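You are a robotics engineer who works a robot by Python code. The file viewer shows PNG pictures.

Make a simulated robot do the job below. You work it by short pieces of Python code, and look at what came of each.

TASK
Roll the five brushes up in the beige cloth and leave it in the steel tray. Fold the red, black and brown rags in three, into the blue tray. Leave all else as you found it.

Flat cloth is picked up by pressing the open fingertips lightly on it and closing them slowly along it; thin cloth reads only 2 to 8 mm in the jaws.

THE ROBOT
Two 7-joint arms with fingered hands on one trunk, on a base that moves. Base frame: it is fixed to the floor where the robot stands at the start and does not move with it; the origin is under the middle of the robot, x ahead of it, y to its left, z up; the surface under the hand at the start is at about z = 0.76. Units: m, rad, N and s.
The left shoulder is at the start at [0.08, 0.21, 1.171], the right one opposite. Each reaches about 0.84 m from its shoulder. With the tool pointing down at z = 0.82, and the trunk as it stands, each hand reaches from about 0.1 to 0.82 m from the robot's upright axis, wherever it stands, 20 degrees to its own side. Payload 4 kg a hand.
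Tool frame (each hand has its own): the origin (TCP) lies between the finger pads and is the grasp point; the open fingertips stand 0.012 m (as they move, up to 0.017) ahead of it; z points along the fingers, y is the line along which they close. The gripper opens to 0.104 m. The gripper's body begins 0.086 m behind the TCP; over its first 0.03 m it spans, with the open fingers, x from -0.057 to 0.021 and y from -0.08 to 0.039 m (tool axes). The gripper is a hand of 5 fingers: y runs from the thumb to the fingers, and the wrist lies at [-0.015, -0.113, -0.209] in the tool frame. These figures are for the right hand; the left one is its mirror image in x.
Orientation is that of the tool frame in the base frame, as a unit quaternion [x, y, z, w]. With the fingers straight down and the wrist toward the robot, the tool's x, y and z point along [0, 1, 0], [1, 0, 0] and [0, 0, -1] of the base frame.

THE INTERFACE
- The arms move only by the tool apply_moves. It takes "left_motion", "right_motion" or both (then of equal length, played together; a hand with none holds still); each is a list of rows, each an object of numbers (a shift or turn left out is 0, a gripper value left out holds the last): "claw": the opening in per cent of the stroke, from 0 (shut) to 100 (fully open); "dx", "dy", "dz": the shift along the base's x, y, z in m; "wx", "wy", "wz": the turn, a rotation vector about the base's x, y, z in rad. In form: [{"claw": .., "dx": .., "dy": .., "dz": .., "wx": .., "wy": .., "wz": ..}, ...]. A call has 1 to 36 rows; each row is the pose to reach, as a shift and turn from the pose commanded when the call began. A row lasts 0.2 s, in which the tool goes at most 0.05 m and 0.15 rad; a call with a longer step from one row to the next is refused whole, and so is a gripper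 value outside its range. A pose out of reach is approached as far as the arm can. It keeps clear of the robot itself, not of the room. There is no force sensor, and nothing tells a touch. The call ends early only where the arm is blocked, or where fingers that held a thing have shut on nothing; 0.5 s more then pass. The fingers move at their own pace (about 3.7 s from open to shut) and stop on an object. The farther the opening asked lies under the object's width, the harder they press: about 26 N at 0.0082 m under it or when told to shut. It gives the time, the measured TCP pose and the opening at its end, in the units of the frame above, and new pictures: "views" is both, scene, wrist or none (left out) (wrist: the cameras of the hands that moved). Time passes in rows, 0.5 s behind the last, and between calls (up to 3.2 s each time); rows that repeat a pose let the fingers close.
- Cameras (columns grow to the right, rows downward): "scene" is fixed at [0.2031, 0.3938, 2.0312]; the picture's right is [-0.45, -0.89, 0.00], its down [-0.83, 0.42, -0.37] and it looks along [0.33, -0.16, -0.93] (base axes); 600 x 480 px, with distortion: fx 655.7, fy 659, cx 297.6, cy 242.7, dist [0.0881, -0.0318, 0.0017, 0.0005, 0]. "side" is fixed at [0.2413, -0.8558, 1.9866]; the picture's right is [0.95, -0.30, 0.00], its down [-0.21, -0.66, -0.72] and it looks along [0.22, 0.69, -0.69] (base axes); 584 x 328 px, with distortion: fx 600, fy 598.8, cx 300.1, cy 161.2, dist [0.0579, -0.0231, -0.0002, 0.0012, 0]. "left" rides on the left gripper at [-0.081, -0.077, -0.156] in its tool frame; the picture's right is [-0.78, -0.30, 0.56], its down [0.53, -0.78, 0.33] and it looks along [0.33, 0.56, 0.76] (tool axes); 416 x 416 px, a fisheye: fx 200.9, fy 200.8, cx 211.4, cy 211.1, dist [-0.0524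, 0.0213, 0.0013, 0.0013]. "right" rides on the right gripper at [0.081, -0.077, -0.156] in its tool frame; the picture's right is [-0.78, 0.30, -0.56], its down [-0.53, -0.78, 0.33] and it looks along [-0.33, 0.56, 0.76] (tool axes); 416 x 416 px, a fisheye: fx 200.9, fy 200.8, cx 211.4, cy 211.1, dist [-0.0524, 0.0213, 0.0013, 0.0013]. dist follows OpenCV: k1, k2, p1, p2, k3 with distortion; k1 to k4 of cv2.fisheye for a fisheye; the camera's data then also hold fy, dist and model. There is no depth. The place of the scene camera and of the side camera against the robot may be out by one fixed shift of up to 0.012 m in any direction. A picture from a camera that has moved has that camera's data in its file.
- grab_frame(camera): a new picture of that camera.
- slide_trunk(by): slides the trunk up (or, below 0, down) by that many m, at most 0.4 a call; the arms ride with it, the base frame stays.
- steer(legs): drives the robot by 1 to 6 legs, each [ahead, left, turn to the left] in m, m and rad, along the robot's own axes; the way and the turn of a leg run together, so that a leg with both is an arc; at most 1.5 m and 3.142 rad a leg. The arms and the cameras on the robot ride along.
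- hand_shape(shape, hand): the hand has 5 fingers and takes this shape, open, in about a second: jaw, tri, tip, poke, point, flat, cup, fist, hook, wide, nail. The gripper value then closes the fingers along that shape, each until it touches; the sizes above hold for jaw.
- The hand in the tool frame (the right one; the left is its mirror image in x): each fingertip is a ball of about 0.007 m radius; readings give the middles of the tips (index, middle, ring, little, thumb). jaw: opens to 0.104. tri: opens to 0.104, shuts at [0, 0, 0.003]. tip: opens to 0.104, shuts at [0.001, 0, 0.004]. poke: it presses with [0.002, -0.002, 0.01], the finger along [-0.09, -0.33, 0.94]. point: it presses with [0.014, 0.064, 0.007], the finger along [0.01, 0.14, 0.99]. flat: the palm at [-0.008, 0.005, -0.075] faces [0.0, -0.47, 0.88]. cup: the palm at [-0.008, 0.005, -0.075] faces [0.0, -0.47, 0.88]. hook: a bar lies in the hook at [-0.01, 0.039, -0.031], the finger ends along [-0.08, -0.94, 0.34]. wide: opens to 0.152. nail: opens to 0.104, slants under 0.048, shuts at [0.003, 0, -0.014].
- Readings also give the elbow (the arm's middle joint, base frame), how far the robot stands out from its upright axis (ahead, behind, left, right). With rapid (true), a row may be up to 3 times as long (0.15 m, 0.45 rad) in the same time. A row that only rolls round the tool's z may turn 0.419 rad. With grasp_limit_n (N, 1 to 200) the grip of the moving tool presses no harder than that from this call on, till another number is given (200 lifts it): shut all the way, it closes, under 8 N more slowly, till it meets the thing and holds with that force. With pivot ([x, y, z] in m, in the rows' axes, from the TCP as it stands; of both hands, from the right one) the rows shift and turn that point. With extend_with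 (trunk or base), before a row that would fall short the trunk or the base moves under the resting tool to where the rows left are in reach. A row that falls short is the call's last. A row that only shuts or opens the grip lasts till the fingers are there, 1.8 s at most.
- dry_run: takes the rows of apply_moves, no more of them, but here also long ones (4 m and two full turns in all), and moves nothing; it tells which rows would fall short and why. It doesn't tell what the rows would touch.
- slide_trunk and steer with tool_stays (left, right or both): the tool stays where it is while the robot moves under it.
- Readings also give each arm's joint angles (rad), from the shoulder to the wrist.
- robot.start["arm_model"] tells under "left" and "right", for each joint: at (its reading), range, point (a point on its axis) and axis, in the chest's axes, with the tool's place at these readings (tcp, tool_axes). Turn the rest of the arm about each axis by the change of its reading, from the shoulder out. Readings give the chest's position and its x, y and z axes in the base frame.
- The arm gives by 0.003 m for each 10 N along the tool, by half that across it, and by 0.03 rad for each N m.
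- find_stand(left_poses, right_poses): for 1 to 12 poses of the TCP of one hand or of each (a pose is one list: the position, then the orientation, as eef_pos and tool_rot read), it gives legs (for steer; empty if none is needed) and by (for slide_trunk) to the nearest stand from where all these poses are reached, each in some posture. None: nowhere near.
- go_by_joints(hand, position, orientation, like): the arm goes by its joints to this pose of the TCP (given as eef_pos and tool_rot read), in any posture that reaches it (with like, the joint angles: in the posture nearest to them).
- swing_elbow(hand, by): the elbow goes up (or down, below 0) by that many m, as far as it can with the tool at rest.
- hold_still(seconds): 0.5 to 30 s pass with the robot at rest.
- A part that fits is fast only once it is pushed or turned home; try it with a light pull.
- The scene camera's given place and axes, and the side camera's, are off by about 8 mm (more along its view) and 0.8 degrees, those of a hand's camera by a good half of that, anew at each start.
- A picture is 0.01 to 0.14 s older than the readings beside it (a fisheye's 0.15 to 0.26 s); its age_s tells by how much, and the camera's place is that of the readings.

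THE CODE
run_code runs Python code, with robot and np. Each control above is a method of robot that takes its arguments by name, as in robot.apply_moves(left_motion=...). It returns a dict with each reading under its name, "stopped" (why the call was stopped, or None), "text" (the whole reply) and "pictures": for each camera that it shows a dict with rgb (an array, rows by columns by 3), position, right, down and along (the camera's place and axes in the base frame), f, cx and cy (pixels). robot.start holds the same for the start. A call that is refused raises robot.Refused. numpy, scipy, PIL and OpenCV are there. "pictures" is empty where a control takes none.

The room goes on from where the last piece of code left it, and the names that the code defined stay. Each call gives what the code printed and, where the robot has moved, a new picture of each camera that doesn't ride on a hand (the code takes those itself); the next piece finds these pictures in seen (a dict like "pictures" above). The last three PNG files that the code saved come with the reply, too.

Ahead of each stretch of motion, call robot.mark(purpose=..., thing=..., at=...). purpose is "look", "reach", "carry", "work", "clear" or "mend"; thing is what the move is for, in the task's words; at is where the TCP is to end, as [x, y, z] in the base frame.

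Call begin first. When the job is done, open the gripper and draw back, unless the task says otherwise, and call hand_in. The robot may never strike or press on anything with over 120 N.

Request:
begin()

```text
The code runs in /workdir/runs/start0.
clock: 0.0
left_eef_pos: [0.368, 0.3478, 0.9258]
left_tool_rot: [0.706, 0.708, -0.002, 0.0]
left_grip_width: 0.1038
left_shape: jaw
left_fingertips: [[-0.0062, 0.0578, 0.0032], [0.0109, 0.059, 0.0044], [0.028, 0.0598, 0.0001], [0.043, 0.0579, -0.0191], [-0.0004, -0.0591, 0.0019]]
left_joint angles: [1.609, 0.545, -1.035, 2.211, 0.761, -1.738, -0.065]
left_elbow: [0.057, 0.356, 0.909]
right_eef_pos: [0.4269, -0.0287, 0.9129]
right_tool_rot: [0.707, 0.707, -0.001, 0.0]
right_grip_width: 0.1038
right_shape: jaw
right_fingertips: [[0.0066, 0.0571, 0.0034], [-0.0114, 0.0589, 0.0031], [-0.0283, 0.0589, -0.0008], [-0.0429, 0.0575, -0.0187], [-0.0002, -0.058, 0.0025]]
right_joint angles: [-1.21, 0.499, 0.71, 2.007, -0.595, -1.712, 0.169]
right_elbow: [0.114, -0.083, 0.9]
trunk travel left (down, up): [-0.546, 0.294]
robot x, y, heading: [-0.0035, 0.002, 0.002]
stands out: [0.5, 0.27, 0.43, 0.3]
chest position: [0.0018, 0.0014, 1.1706]
chest axes: [[1.0, 0.0, -0.0015], [0.0, 1.0, -0.0012], [0.0015, 0.0012, 1.0]]
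at 0 s; pictures: scene, side
```

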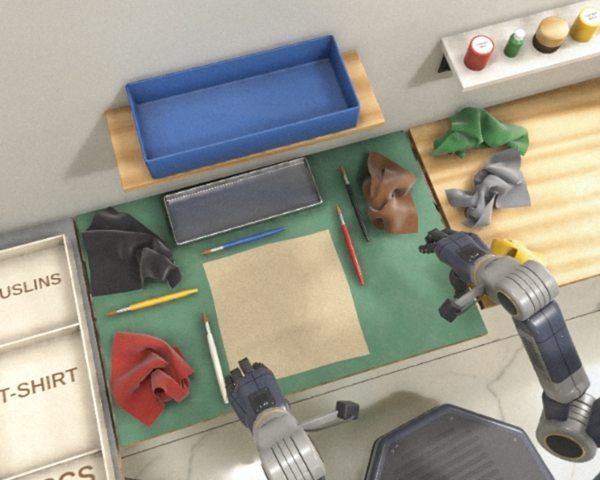

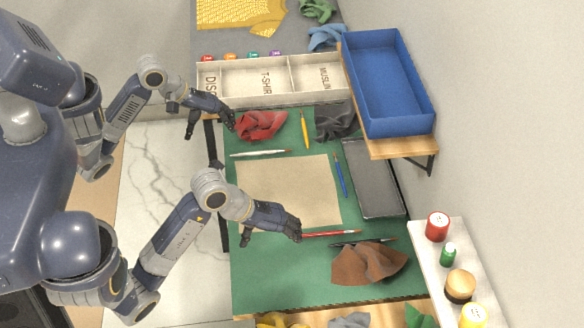

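```python
import cv2, json, os
from PIL import Image
print(robot.start.keys())
for k,v in robot.start.items():
    if k not in('pictures','text'): print(k, v)
P={}
for c in ['scene','side','left','right']:
    r=robot.grab_frame(camera=c)
    P[c]=r['pictures'][c]
    print(c,{k:v for k,v in P[c].items() if k!='rgb'})
Image.fromarray(P['scene']['rgb']).resize((1800,1440),Image.LANCZOS).save('scene.png')
Image.fromarray(P['side']['rgb']).resize((1752,984),Image.LANCZOS).save('side.png')
Image.fromarray(np.hstack([P['left']['rgb'],P['right']['rgb']])).resize((1664,832),Image.LANCZOS).save('hands.png')
```

```text
dict_keys(['stopped', 'text', 'clock', 'left_eef_pos', 'left_tool_rot', 'left_grip_width', 'left_shape', 'left_fingertips', 'left_joint angles', 'left_elbow', 'right_eef_pos', 'right_tool_rot', 'right_grip_width', 'right_shape', 'right_fingertips', 'right_joint angles', 'right_elbow', 'trunk travel left (down, up)', 'robot x, y, heading', 'stands out', 'chest position', 'chest axes', 'pictures', 'arm_model'])
stopped None
clock 0.0
left_eef_pos [0.368, 0.3478, 0.9258]
left_tool_rot [0.706, 0.708, -0.002, 0.0]
left_grip_width 0.1038
left_shape jaw
left_fingertips [[-0.0062, 0.0578, 0.0032], [0.0109, 0.059, 0.0044], [0.028, 0.0598, 0.0001], [0.043, 0.0579, -0.0191], [-0.0004, -0.0591, 0.0019]]
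left_joint angles [1.609, 0.545, -1.035, 2.211, 0.761, -1.738, -0.065]
left_elbow [0.057, 0.356, 0.909]
right_eef_pos [0.4269, -0.0287, 0.9129]
right_tool_rot [0.707, 0.707, -0.001, 0.0]
right_grip_width 0.1038
right_shape jaw
right_fingertips [[0.0066, 0.0571, 0.0034], [-0.0114, 0.0589, 0.0031], [-0.0283, 0.0589, -0.0008], [-0.0429, 0.0575, -0.0187], [-0.0002, -0.058, 0.0025]]
right_joint angles [-1.21, 0.499, 0.71, 2.007, -0.595, -1.712, 0.169]
right_elbow [0.114, -0.083, 0.9]
trunk travel left (down, up) [-0.546, 0.294]
robot x, y, heading [-0.0035, 0.002, 0.002]
stands out [0.5, 0.27, 0.43, 0.3]
chest position [0.0018, 0.0014, 1.1706]
chest axes [[1.0, 0.0, -0.0015], [0.0, 1.0, -0.0012], [0.0015, 0.0012, 1.0]]
arm_model {'left': {'at': [1.60954, 0.54384, -1.03481, 2.21186, 0.76096, -1.738, -0.06528], 'range': [[-1.8675, 1.8675], [-1.15192, 2.16421], [-2.56563, 2.56563], [0.03491, 2.56563], [-2.86234, 2.86234], [-2.00713, 2.00713], [-3.00197, 3.00197]], 'point': [[0.0781, 0.2085, 0.0705], [0.0782, 0.2086, 0.0005], [0.0765, 0.2552, -0.0765], [0.0558, 0.3546, -0.2614], [0.1118, 0.3471, -0.1813], [0.2517, 0.3607, -0.0335], [0.2938, 0.3607, -0.0894]], 'axis': [[-0.0015, -0.0012, 1.0], [0.9993, 0.0387, 0.0016], [0.0187, -0.5181, 0.8551], [0.5394, -0.7149, -0.4449], [-0.6858, -0.0665, -0.7247], [0.0537, -0.9977, 0.0407], [-0.6015, 0.0002, 0.7989]], 'slides': [False, False, False, False, False, False, False], 'tcp': [0.3651, 0.3455, -0.2427], 'tool_axes': [[-0.0016, 1.0, -0.0015], [1.0, 0.0016, -0.0004], [-0.0004, -0.0015, -1.0]]}, 'right': {'at': [-1.21021, 0.49951, 0.71, 2.00661, -0.59533, -1.71217, 0.17], 'range': [[-1.8675, 1.8675], [-1.15192, 2.16421], [-2.56563, 2.56563], [0.03491, 2.56563], [-2.86234, 2.86234], [-2.00713, 2.00713], [-3.00197, 3.00197]], 'point': [[0.0781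, -0.2115, 0.07], [0.0782, -0.2114, 0.0], [0.0935, -0.171, -0.079], [0.1124, -0.0845, -0.2704], [0.1688, -0.08, -0.1903], [0.3103, -0.0461, -0.0473], [0.3525, -0.046, -0.1031]], 'axis': [[0.0015, 0.0012, -1.0], [0.9357, -0.3528, 0.001], [0.1704, 0.4493, -0.877], [0.5082, -0.8026, -0.3124], [0.6934, 0.1661, 0.7011], [0.1343, -0.9858, 0.1007], [0.6031, 0.0007, -0.7977]], 'slides': [False, False, False, False, False, False, False], 'tcp': [0.4241, -0.0309, -0.2563], 'tool_axes': [[0.0006, 1.0, 0.0013], [1.0, -0.0006, 0.0016], [0.0016, 0.0013, -1.0]]}}
scene {'position': array([0.2031, 0.3938, 2.0312]), 'right': array([-0.4498, -0.8932,  0.    ]), 'down': array([-0.8313,  0.4186, -0.3658]), 'along': array([ 0.3267, -0.1645, -0.9307]), 'f': 655.7, 'cx': 297.6, 'cy': 242.7, 'fy': 659.0, 'dist': array([ 0.0881, -0.0318,  0.0017,  0.0005,  0.    ]), 'model': 'radial', 'age_s': 0.098}
side {'position': array([ 0.2413, -0.8558,  1.9866]), 'right': array([ 0.953 , -0.3028,  0.    ]), 'down': array([-0.2104, -0.662 , -0.7193]), 'along': array([ 0.2179,  0.6856, -0.6947]), 'f': 600.0, 'cx': 300.1, 'cy': 161.2, 'fy': 598.8, 'dist': array([ 0.0579, -0.0231, -0.0002,  0.0012,  0.    ]), 'model': 'radial', 'age_s': 0.076}
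left {'position': array([0.2916, 0.2667, 1.0813]), 'right': array([-0.2961, -0.7789, -0.5529]), 'down': array([-0.7788,  0.5321, -0.3325]), 'along': array([ 0.5531,  0.3321, -0.7641]), 'f': 200.9, 'cx': 211.4, 'cy': 211.1, 'fy': 200.8, 'dist': array([-0.0524,  0.0213,  0.0013,  0.0013]), 'model': 'fisheye', 'age_s': 0.17}
right {'position': array([0.35  , 0.0529, 1.0689]), 'right': array([ 0.2962, -0.7756,  0.5575]), 'down': array([-0.7773, -0.5349, -0.3311]), 'along': array([ 0.5551, -0.3353, -0.7613]), 'f': 200.9, 'cx': 211.4, 'cy': 211.1, 'fy': 200.8, 'dist': array([-0.0524,  0.0213,  0.0013,  0.0013]), 'model': 'fisheye', 'age_s': 0.179}
at 0 s; pictures: scene.png, side.png, hands.png
```

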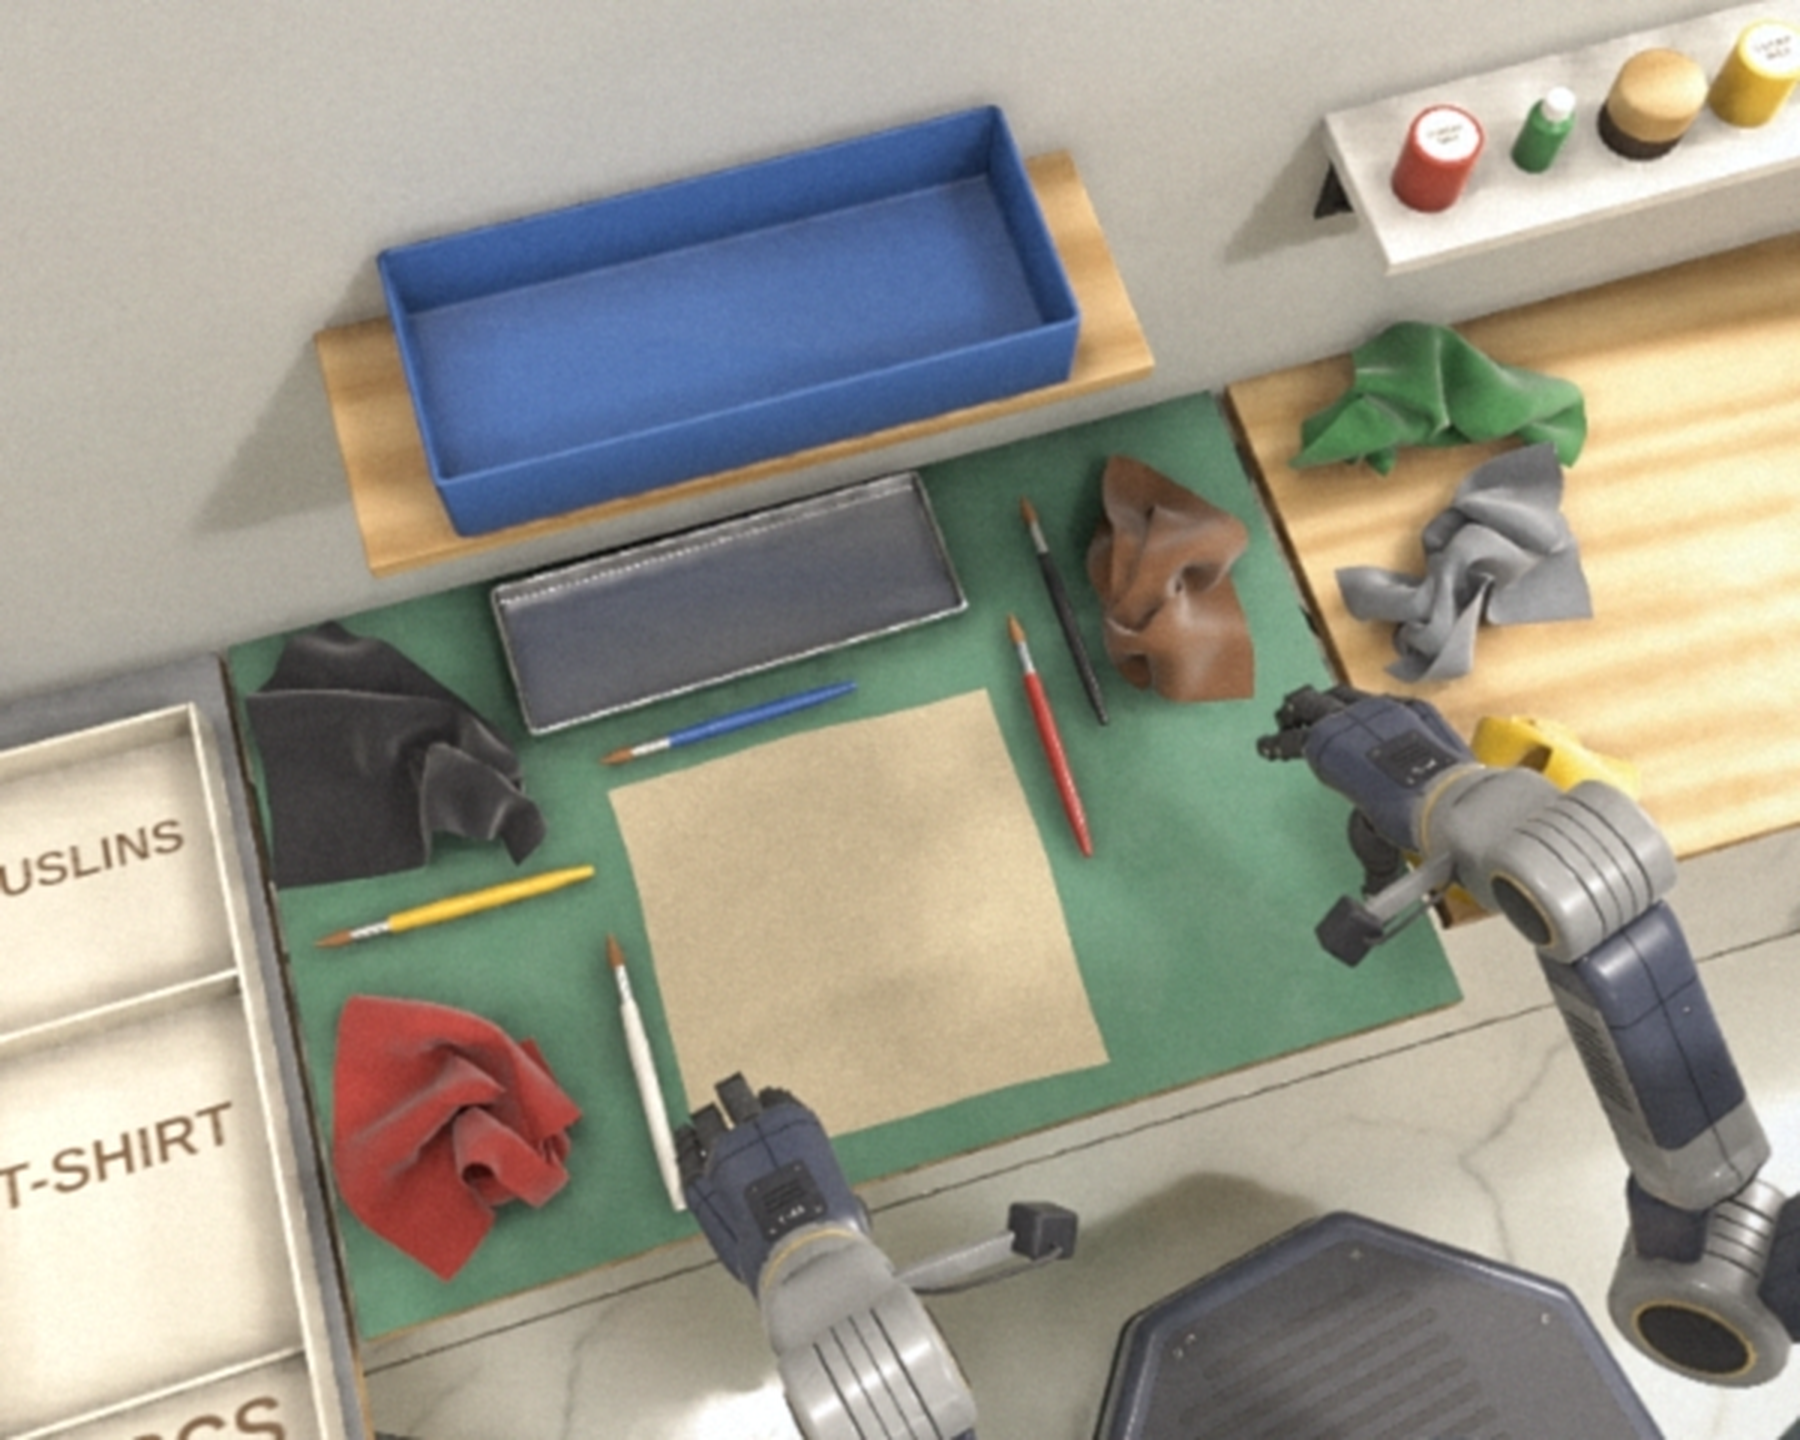

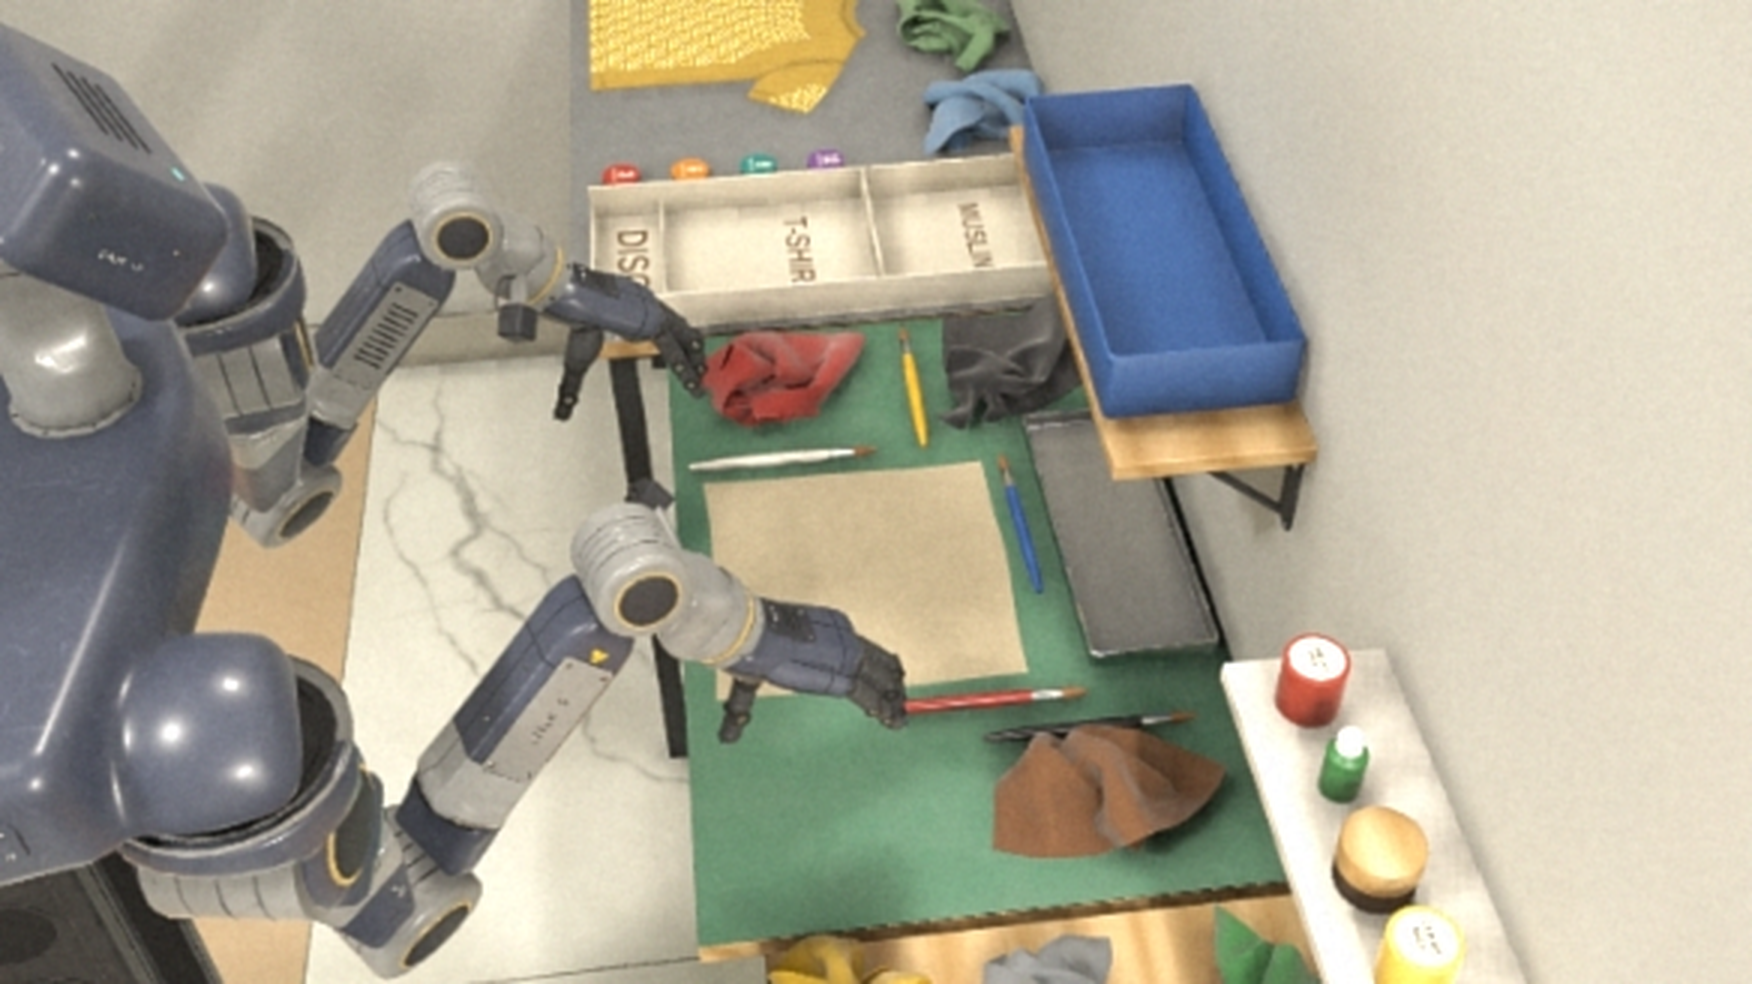

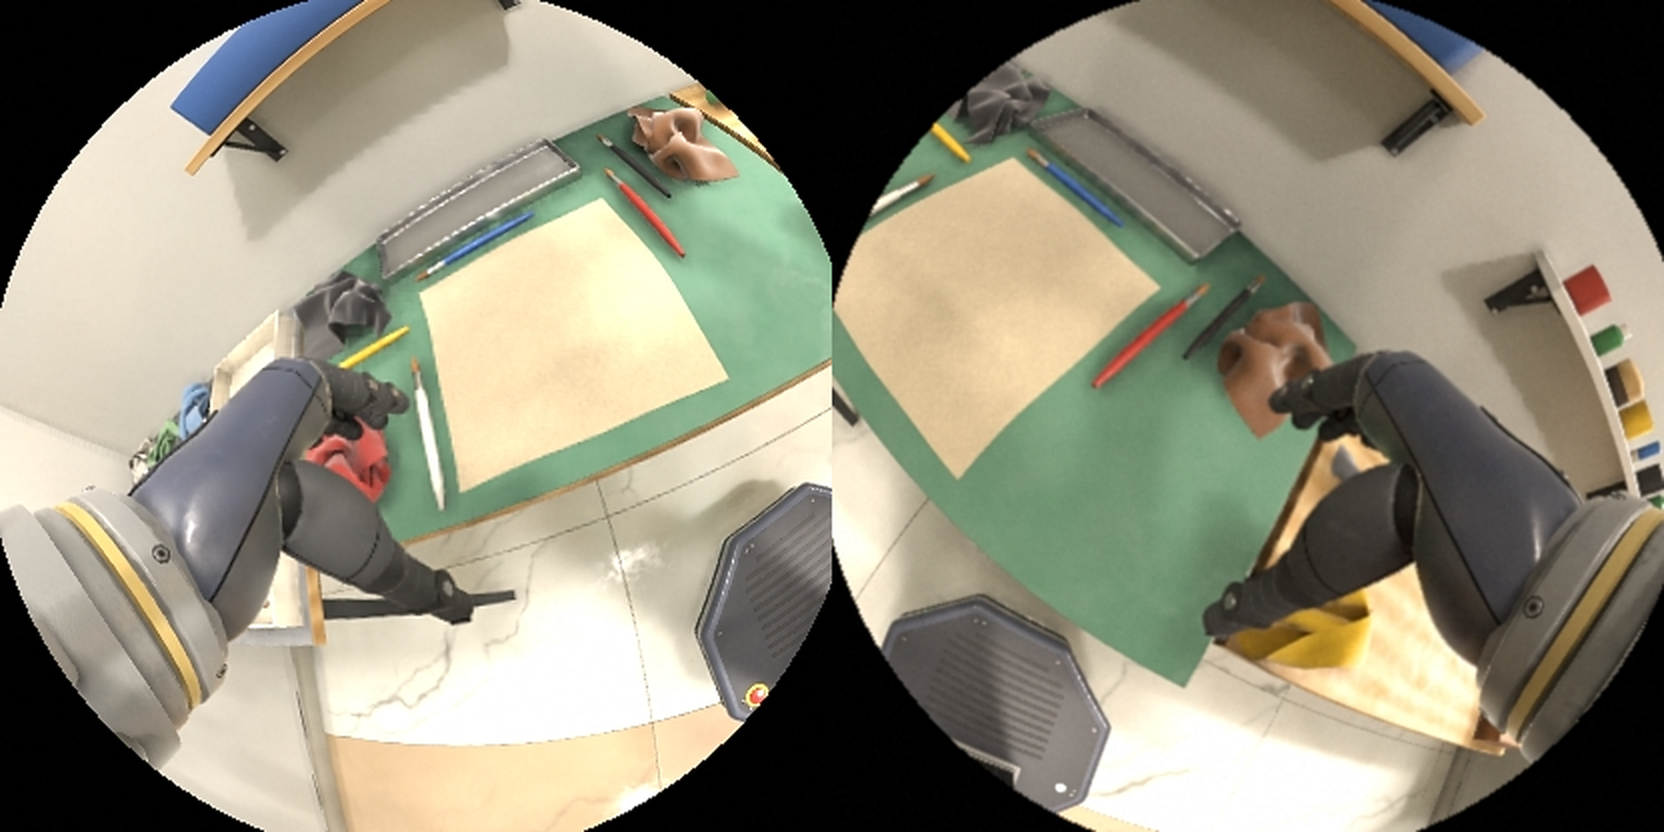

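```python
from scipy.spatial.transform import Rotation as Rot
from scipy.optimize import least_squares
np.set_printoptions(precision=4,suppress=True,linewidth=160)
def Kof(c): return np.array([[c['f'],0,c['cx']],[0,c['fy'],c['cy']],[0,0,1.]])
def Rof(c):
    R=np.array([c['right'],c['down'],c['along']],float)
    u,s,vt=np.linalg.svd(R); return u@vt
def proj(c,X):
    X=np.asarray(X,float).reshape(-1,3)
    Y=(X-c['position'])@Rof(c).T
    d=c['dist']
    if c['model']=='fisheye':
        r=np.hypot(Y[:,0],Y[:,1])+1e-12; th=np.arctan2(r,Y[:,2])
        td=th*(1+d[0]*th**2+d[1]*th**4+d[2]*th**6+d[3]*th**8)
        return np.c_[c['f']*td*Y[:,0]/r+c['cx'],c['fy']*td*Y[:,1]/r+c['cy']]
    x=Y[:,0]/Y[:,2];y=Y[:,1]/Y[:,2];r2=x*x+y*y
    k=1+d[0]*r2+d[1]*r2**2+d[4]*r2**3
    xd=x*k+2*d[2]*x*y+d[3]*(r2+2*x*x); yd=y*k+d[2]*(r2+2*y*y)+2*d[3]*x*y
    return np.c_[c['f']*xd+c['cx'],c['fy']*yd+c['cy']]
def ray(c,uv):
    uv=np.asarray(uv,float).reshape(-1,2); d=c['dist']
    if c['model']=='fisheye':
        x=(uv[:,0]-c['cx'])/c['f'];y=(uv[:,1]-c['cy'])/c['fy'];td=np.hypot(x,y)+1e-12;th=td.copy()
        for i in range(20): th=td/(1+d[0]*th**2+d[1]*th**4+d[2]*th**6+d[3]*th**8)
        Y=np.c_[np.sin(th)*x/td,np.sin(th)*y/td,np.cos(th)]
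    else:
        p=cv2.undistortPoints(uv.reshape(-1,1,2),Kof(c),np.array(d)).reshape(-1,2)
        Y=np.c_[p,np.ones(len(p))];Y/=np.linalg.norm(Y,axis=1)[:,None]
    return Y@Rof(c)
def onz(c,uv,z):
    r=ray(c,uv);t=(z-c['position'][2])/r[:,2]
    return c['position']+r*t[:,None]
def tri(obs):
    A=np.zeros((3,3));b=np.zeros(3)
    for c,uv in obs:
        r=ray(c,uv)[0];M=np.eye(3)-np.outer(r,r);A+=M;b+=M@c['position']
    X=np.linalg.solve(A,b)
    return X,[round(float(np.linalg.norm(np.cross(X-c['position'],ray(c,uv)[0]))),4) for c,uv in obs]
from PIL import ImageDraw
def ortho(c,z,xr=(0.25,0.85),yr=(-0.2,0.7),s=1600,grid=0.05,lab=True):
    # picture: up = +x, left = +y
    H=int((xr[1]-xr[0])*s);W=int((yr[1]-yr[0])*s)
    xs=xr[1]-(np.arange(H)+.5)/s; ys=yr[1]-(np.arange(W)+.5)/s
    XX,YY=np.meshgrid(xs,ys,indexing='ij')
    uv=proj(c,np.c_[XX.ravel(),YY.ravel(),np.full(XX.size,z)]).astype(np.float32)
    im=cv2.remap(c['rgb'],uv[:,0].reshape(H,W),uv[:,1].reshape(H,W),cv2.INTER_CUBIC)
    if not grid: return im
    I=Image.fromarray(im);D=ImageDraw.Draw(I,'RGBA')
    for x in np.arange(np.ceil(xr[0]/grid)*grid,xr[1],grid):
        v=(xr[1]-x)*s;D.line([(0,v),(W,v)],fill=(255,255,255,70));D.text((2,v),'%.2f'%x,fill=(255,255,0,255))
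    for y in np.arange(np.ceil(yr[0]/grid)*grid,yr[1],grid):
        u=(yr[1]-y)*s;D.line([(u,0),(u,H)],fill=(255,255,255,70));D.text((u+2,2),'%.2f'%y,fill=(255,255,0,255))
    return np.array(I)
def save(n,im): Image.fromarray(im).save(n)
def avg(cam,n=6):
    ps=[robot.grab_frame(camera=cam)['pictures'][cam] for i in range(n)]
    c=dict(ps[-1]);c['rgb']=np.mean([p['rgb'].astype(float) for p in ps],0).round().astype(np.uint8);return c
P0={c:avg(c) for c in ['scene','side','left','right']}
print(np.abs(P0['scene']['rgb'].astype(int)-P['scene']['rgb']).mean())
save('a.png',ortho(P0['scene'],0.76))
save('b.png',ortho(P0['side'],0.76))
save('c.png',np.vstack([ortho(P0['left'],0.76,s=1100),ortho(P0['right'],0.76,s=1100)]))
```

```text
1.5571747685185184
at 0 s; pictures: a.png, b.png, c.png
```

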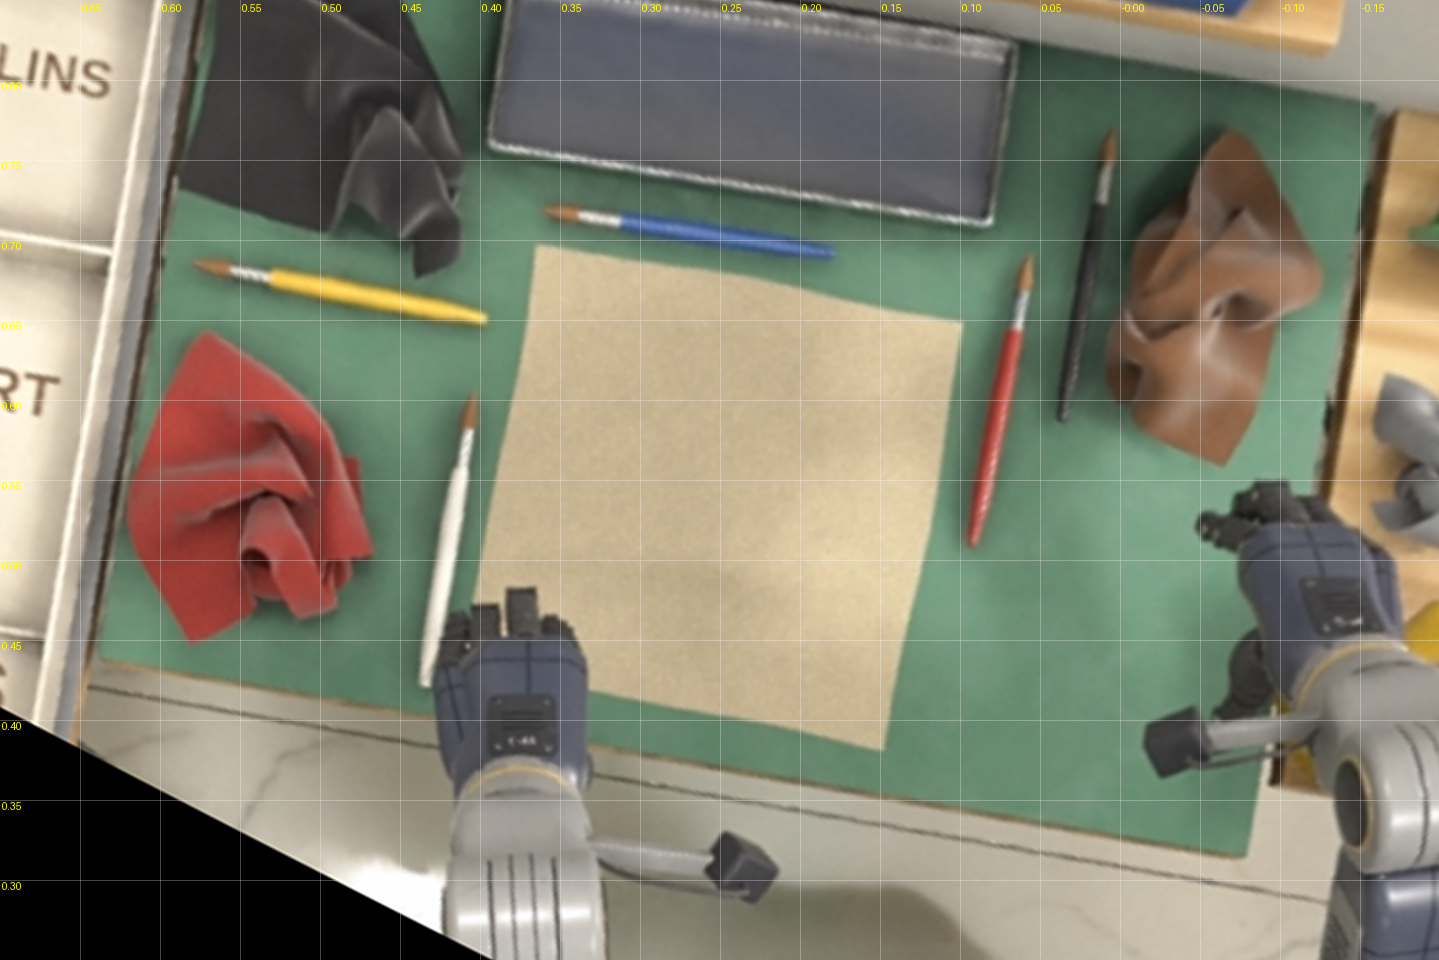

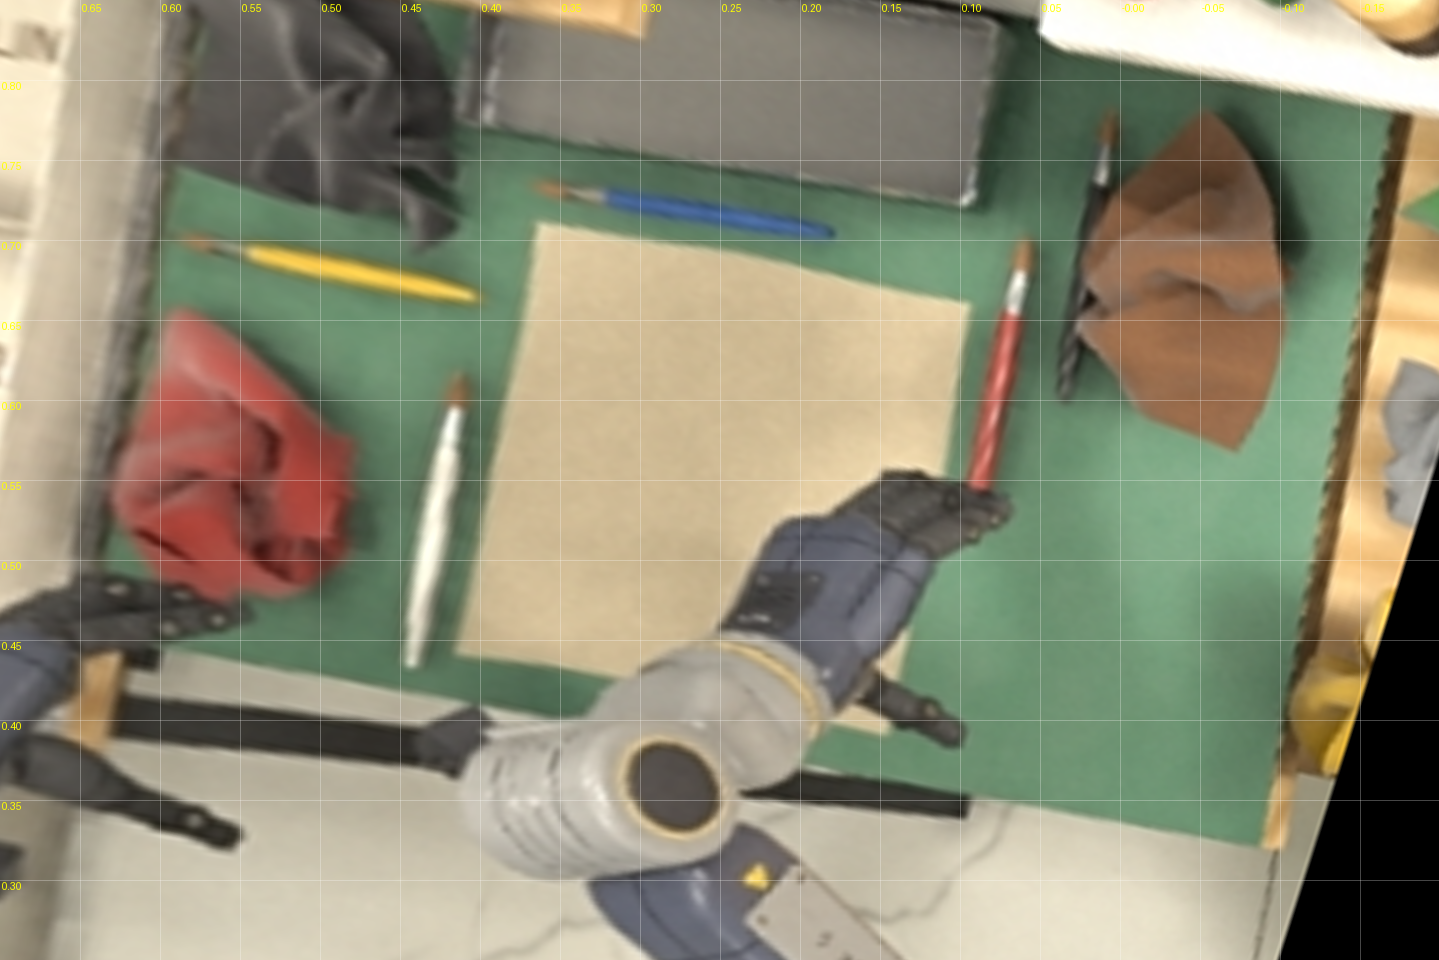

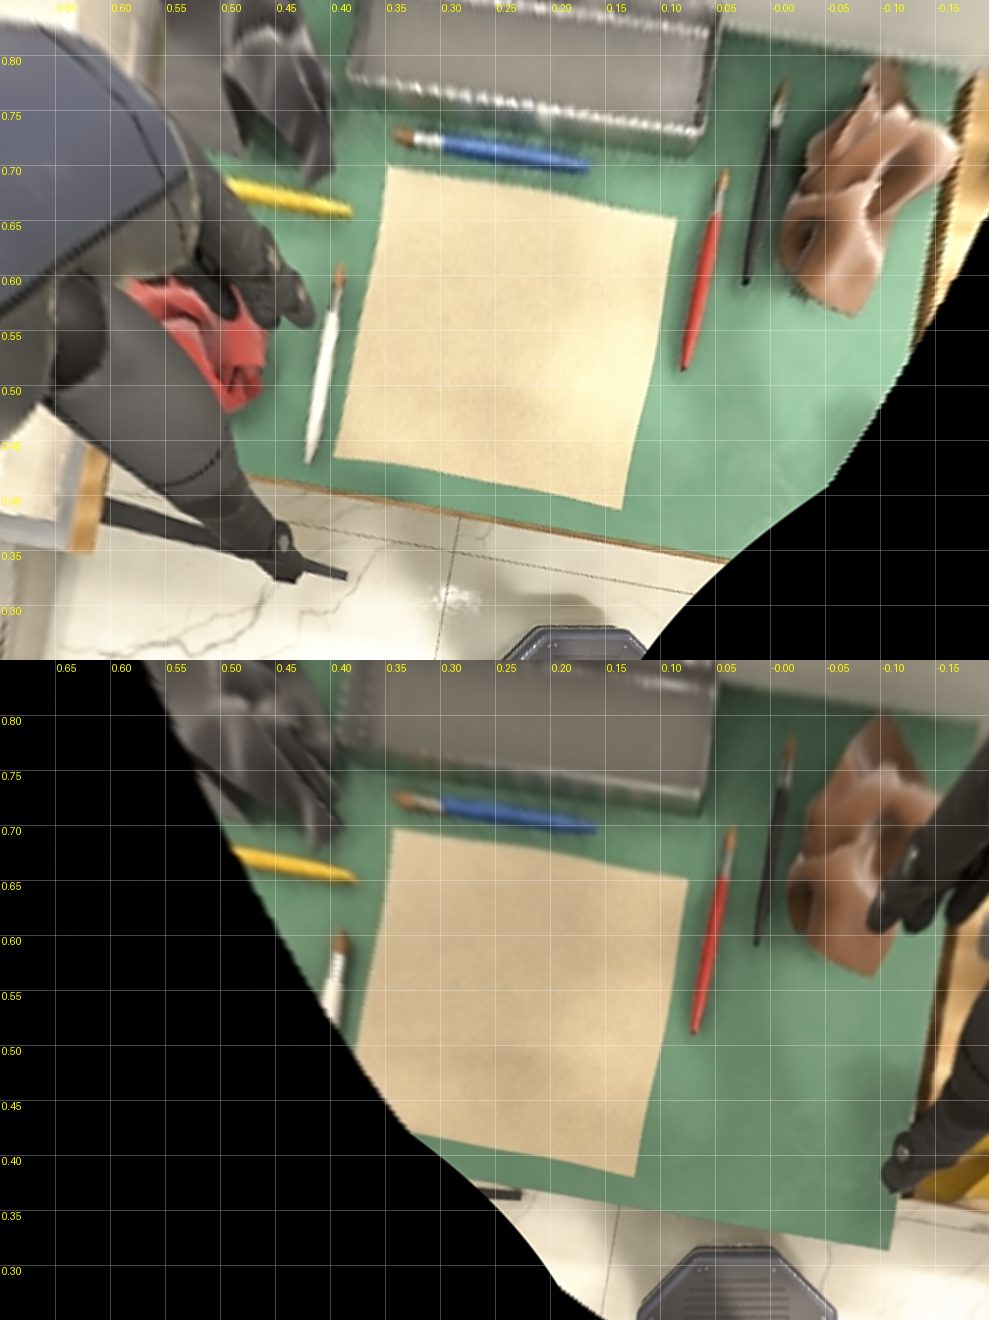

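```python
def crop(c,u0,v0,u1,v1,k=8,step=10,pts=None,gam=1.0):
    im=c['rgb'] if isinstance(c,dict) else c
    M=np.array([[k,0,-(u0)*k],[0,k,-(v0)*k]],float)
    o=cv2.warpAffine(im,M,(int((u1-u0)*k),int((v1-v0)*k)),flags=cv2.INTER_CUBIC)
    if gam!=1: o=(255*(o/255.)**gam).astype(np.uint8)
    I=Image.fromarray(o);D=ImageDraw.Draw(I,'RGBA')
    if step:
        for u in range(int(np.ceil(u0/step))*step,int(u1),step):
            D.line([((u-u0)*k,0),((u-u0)*k,6)],fill=(255,255,0,255));D.text(((u-u0)*k+2,6),str(u),fill=(255,255,0,255))
        for v in range(int(np.ceil(v0/step))*step,int(v1),step):
            D.line([(0,(v-v0)*k),(6,(v-v0)*k)],fill=(255,255,0,255));D.text((8,(v-v0)*k-4),str(v),fill=(255,255,0,255))
    if pts is not None:
        for p in np.asarray(pts).reshape(-1,2):
            x=(p[0]-u0)*k;y=(p[1]-v0)*k;D.ellipse([x-3,y-3,x+3,y+3],outline=(255,0,255,255))
    return np.array(I)
save('a.png',crop(P0['left'],60,0,400,330,k=4,step=20))
save('b.png',crop(P0['right'],0,0,416,360,k=4,step=20))
save('c.png',crop(P0['side'],160,0,460,328,k=4,step=20))
```

```text
at 0 s; pictures: a.png, b.png, c.png
```

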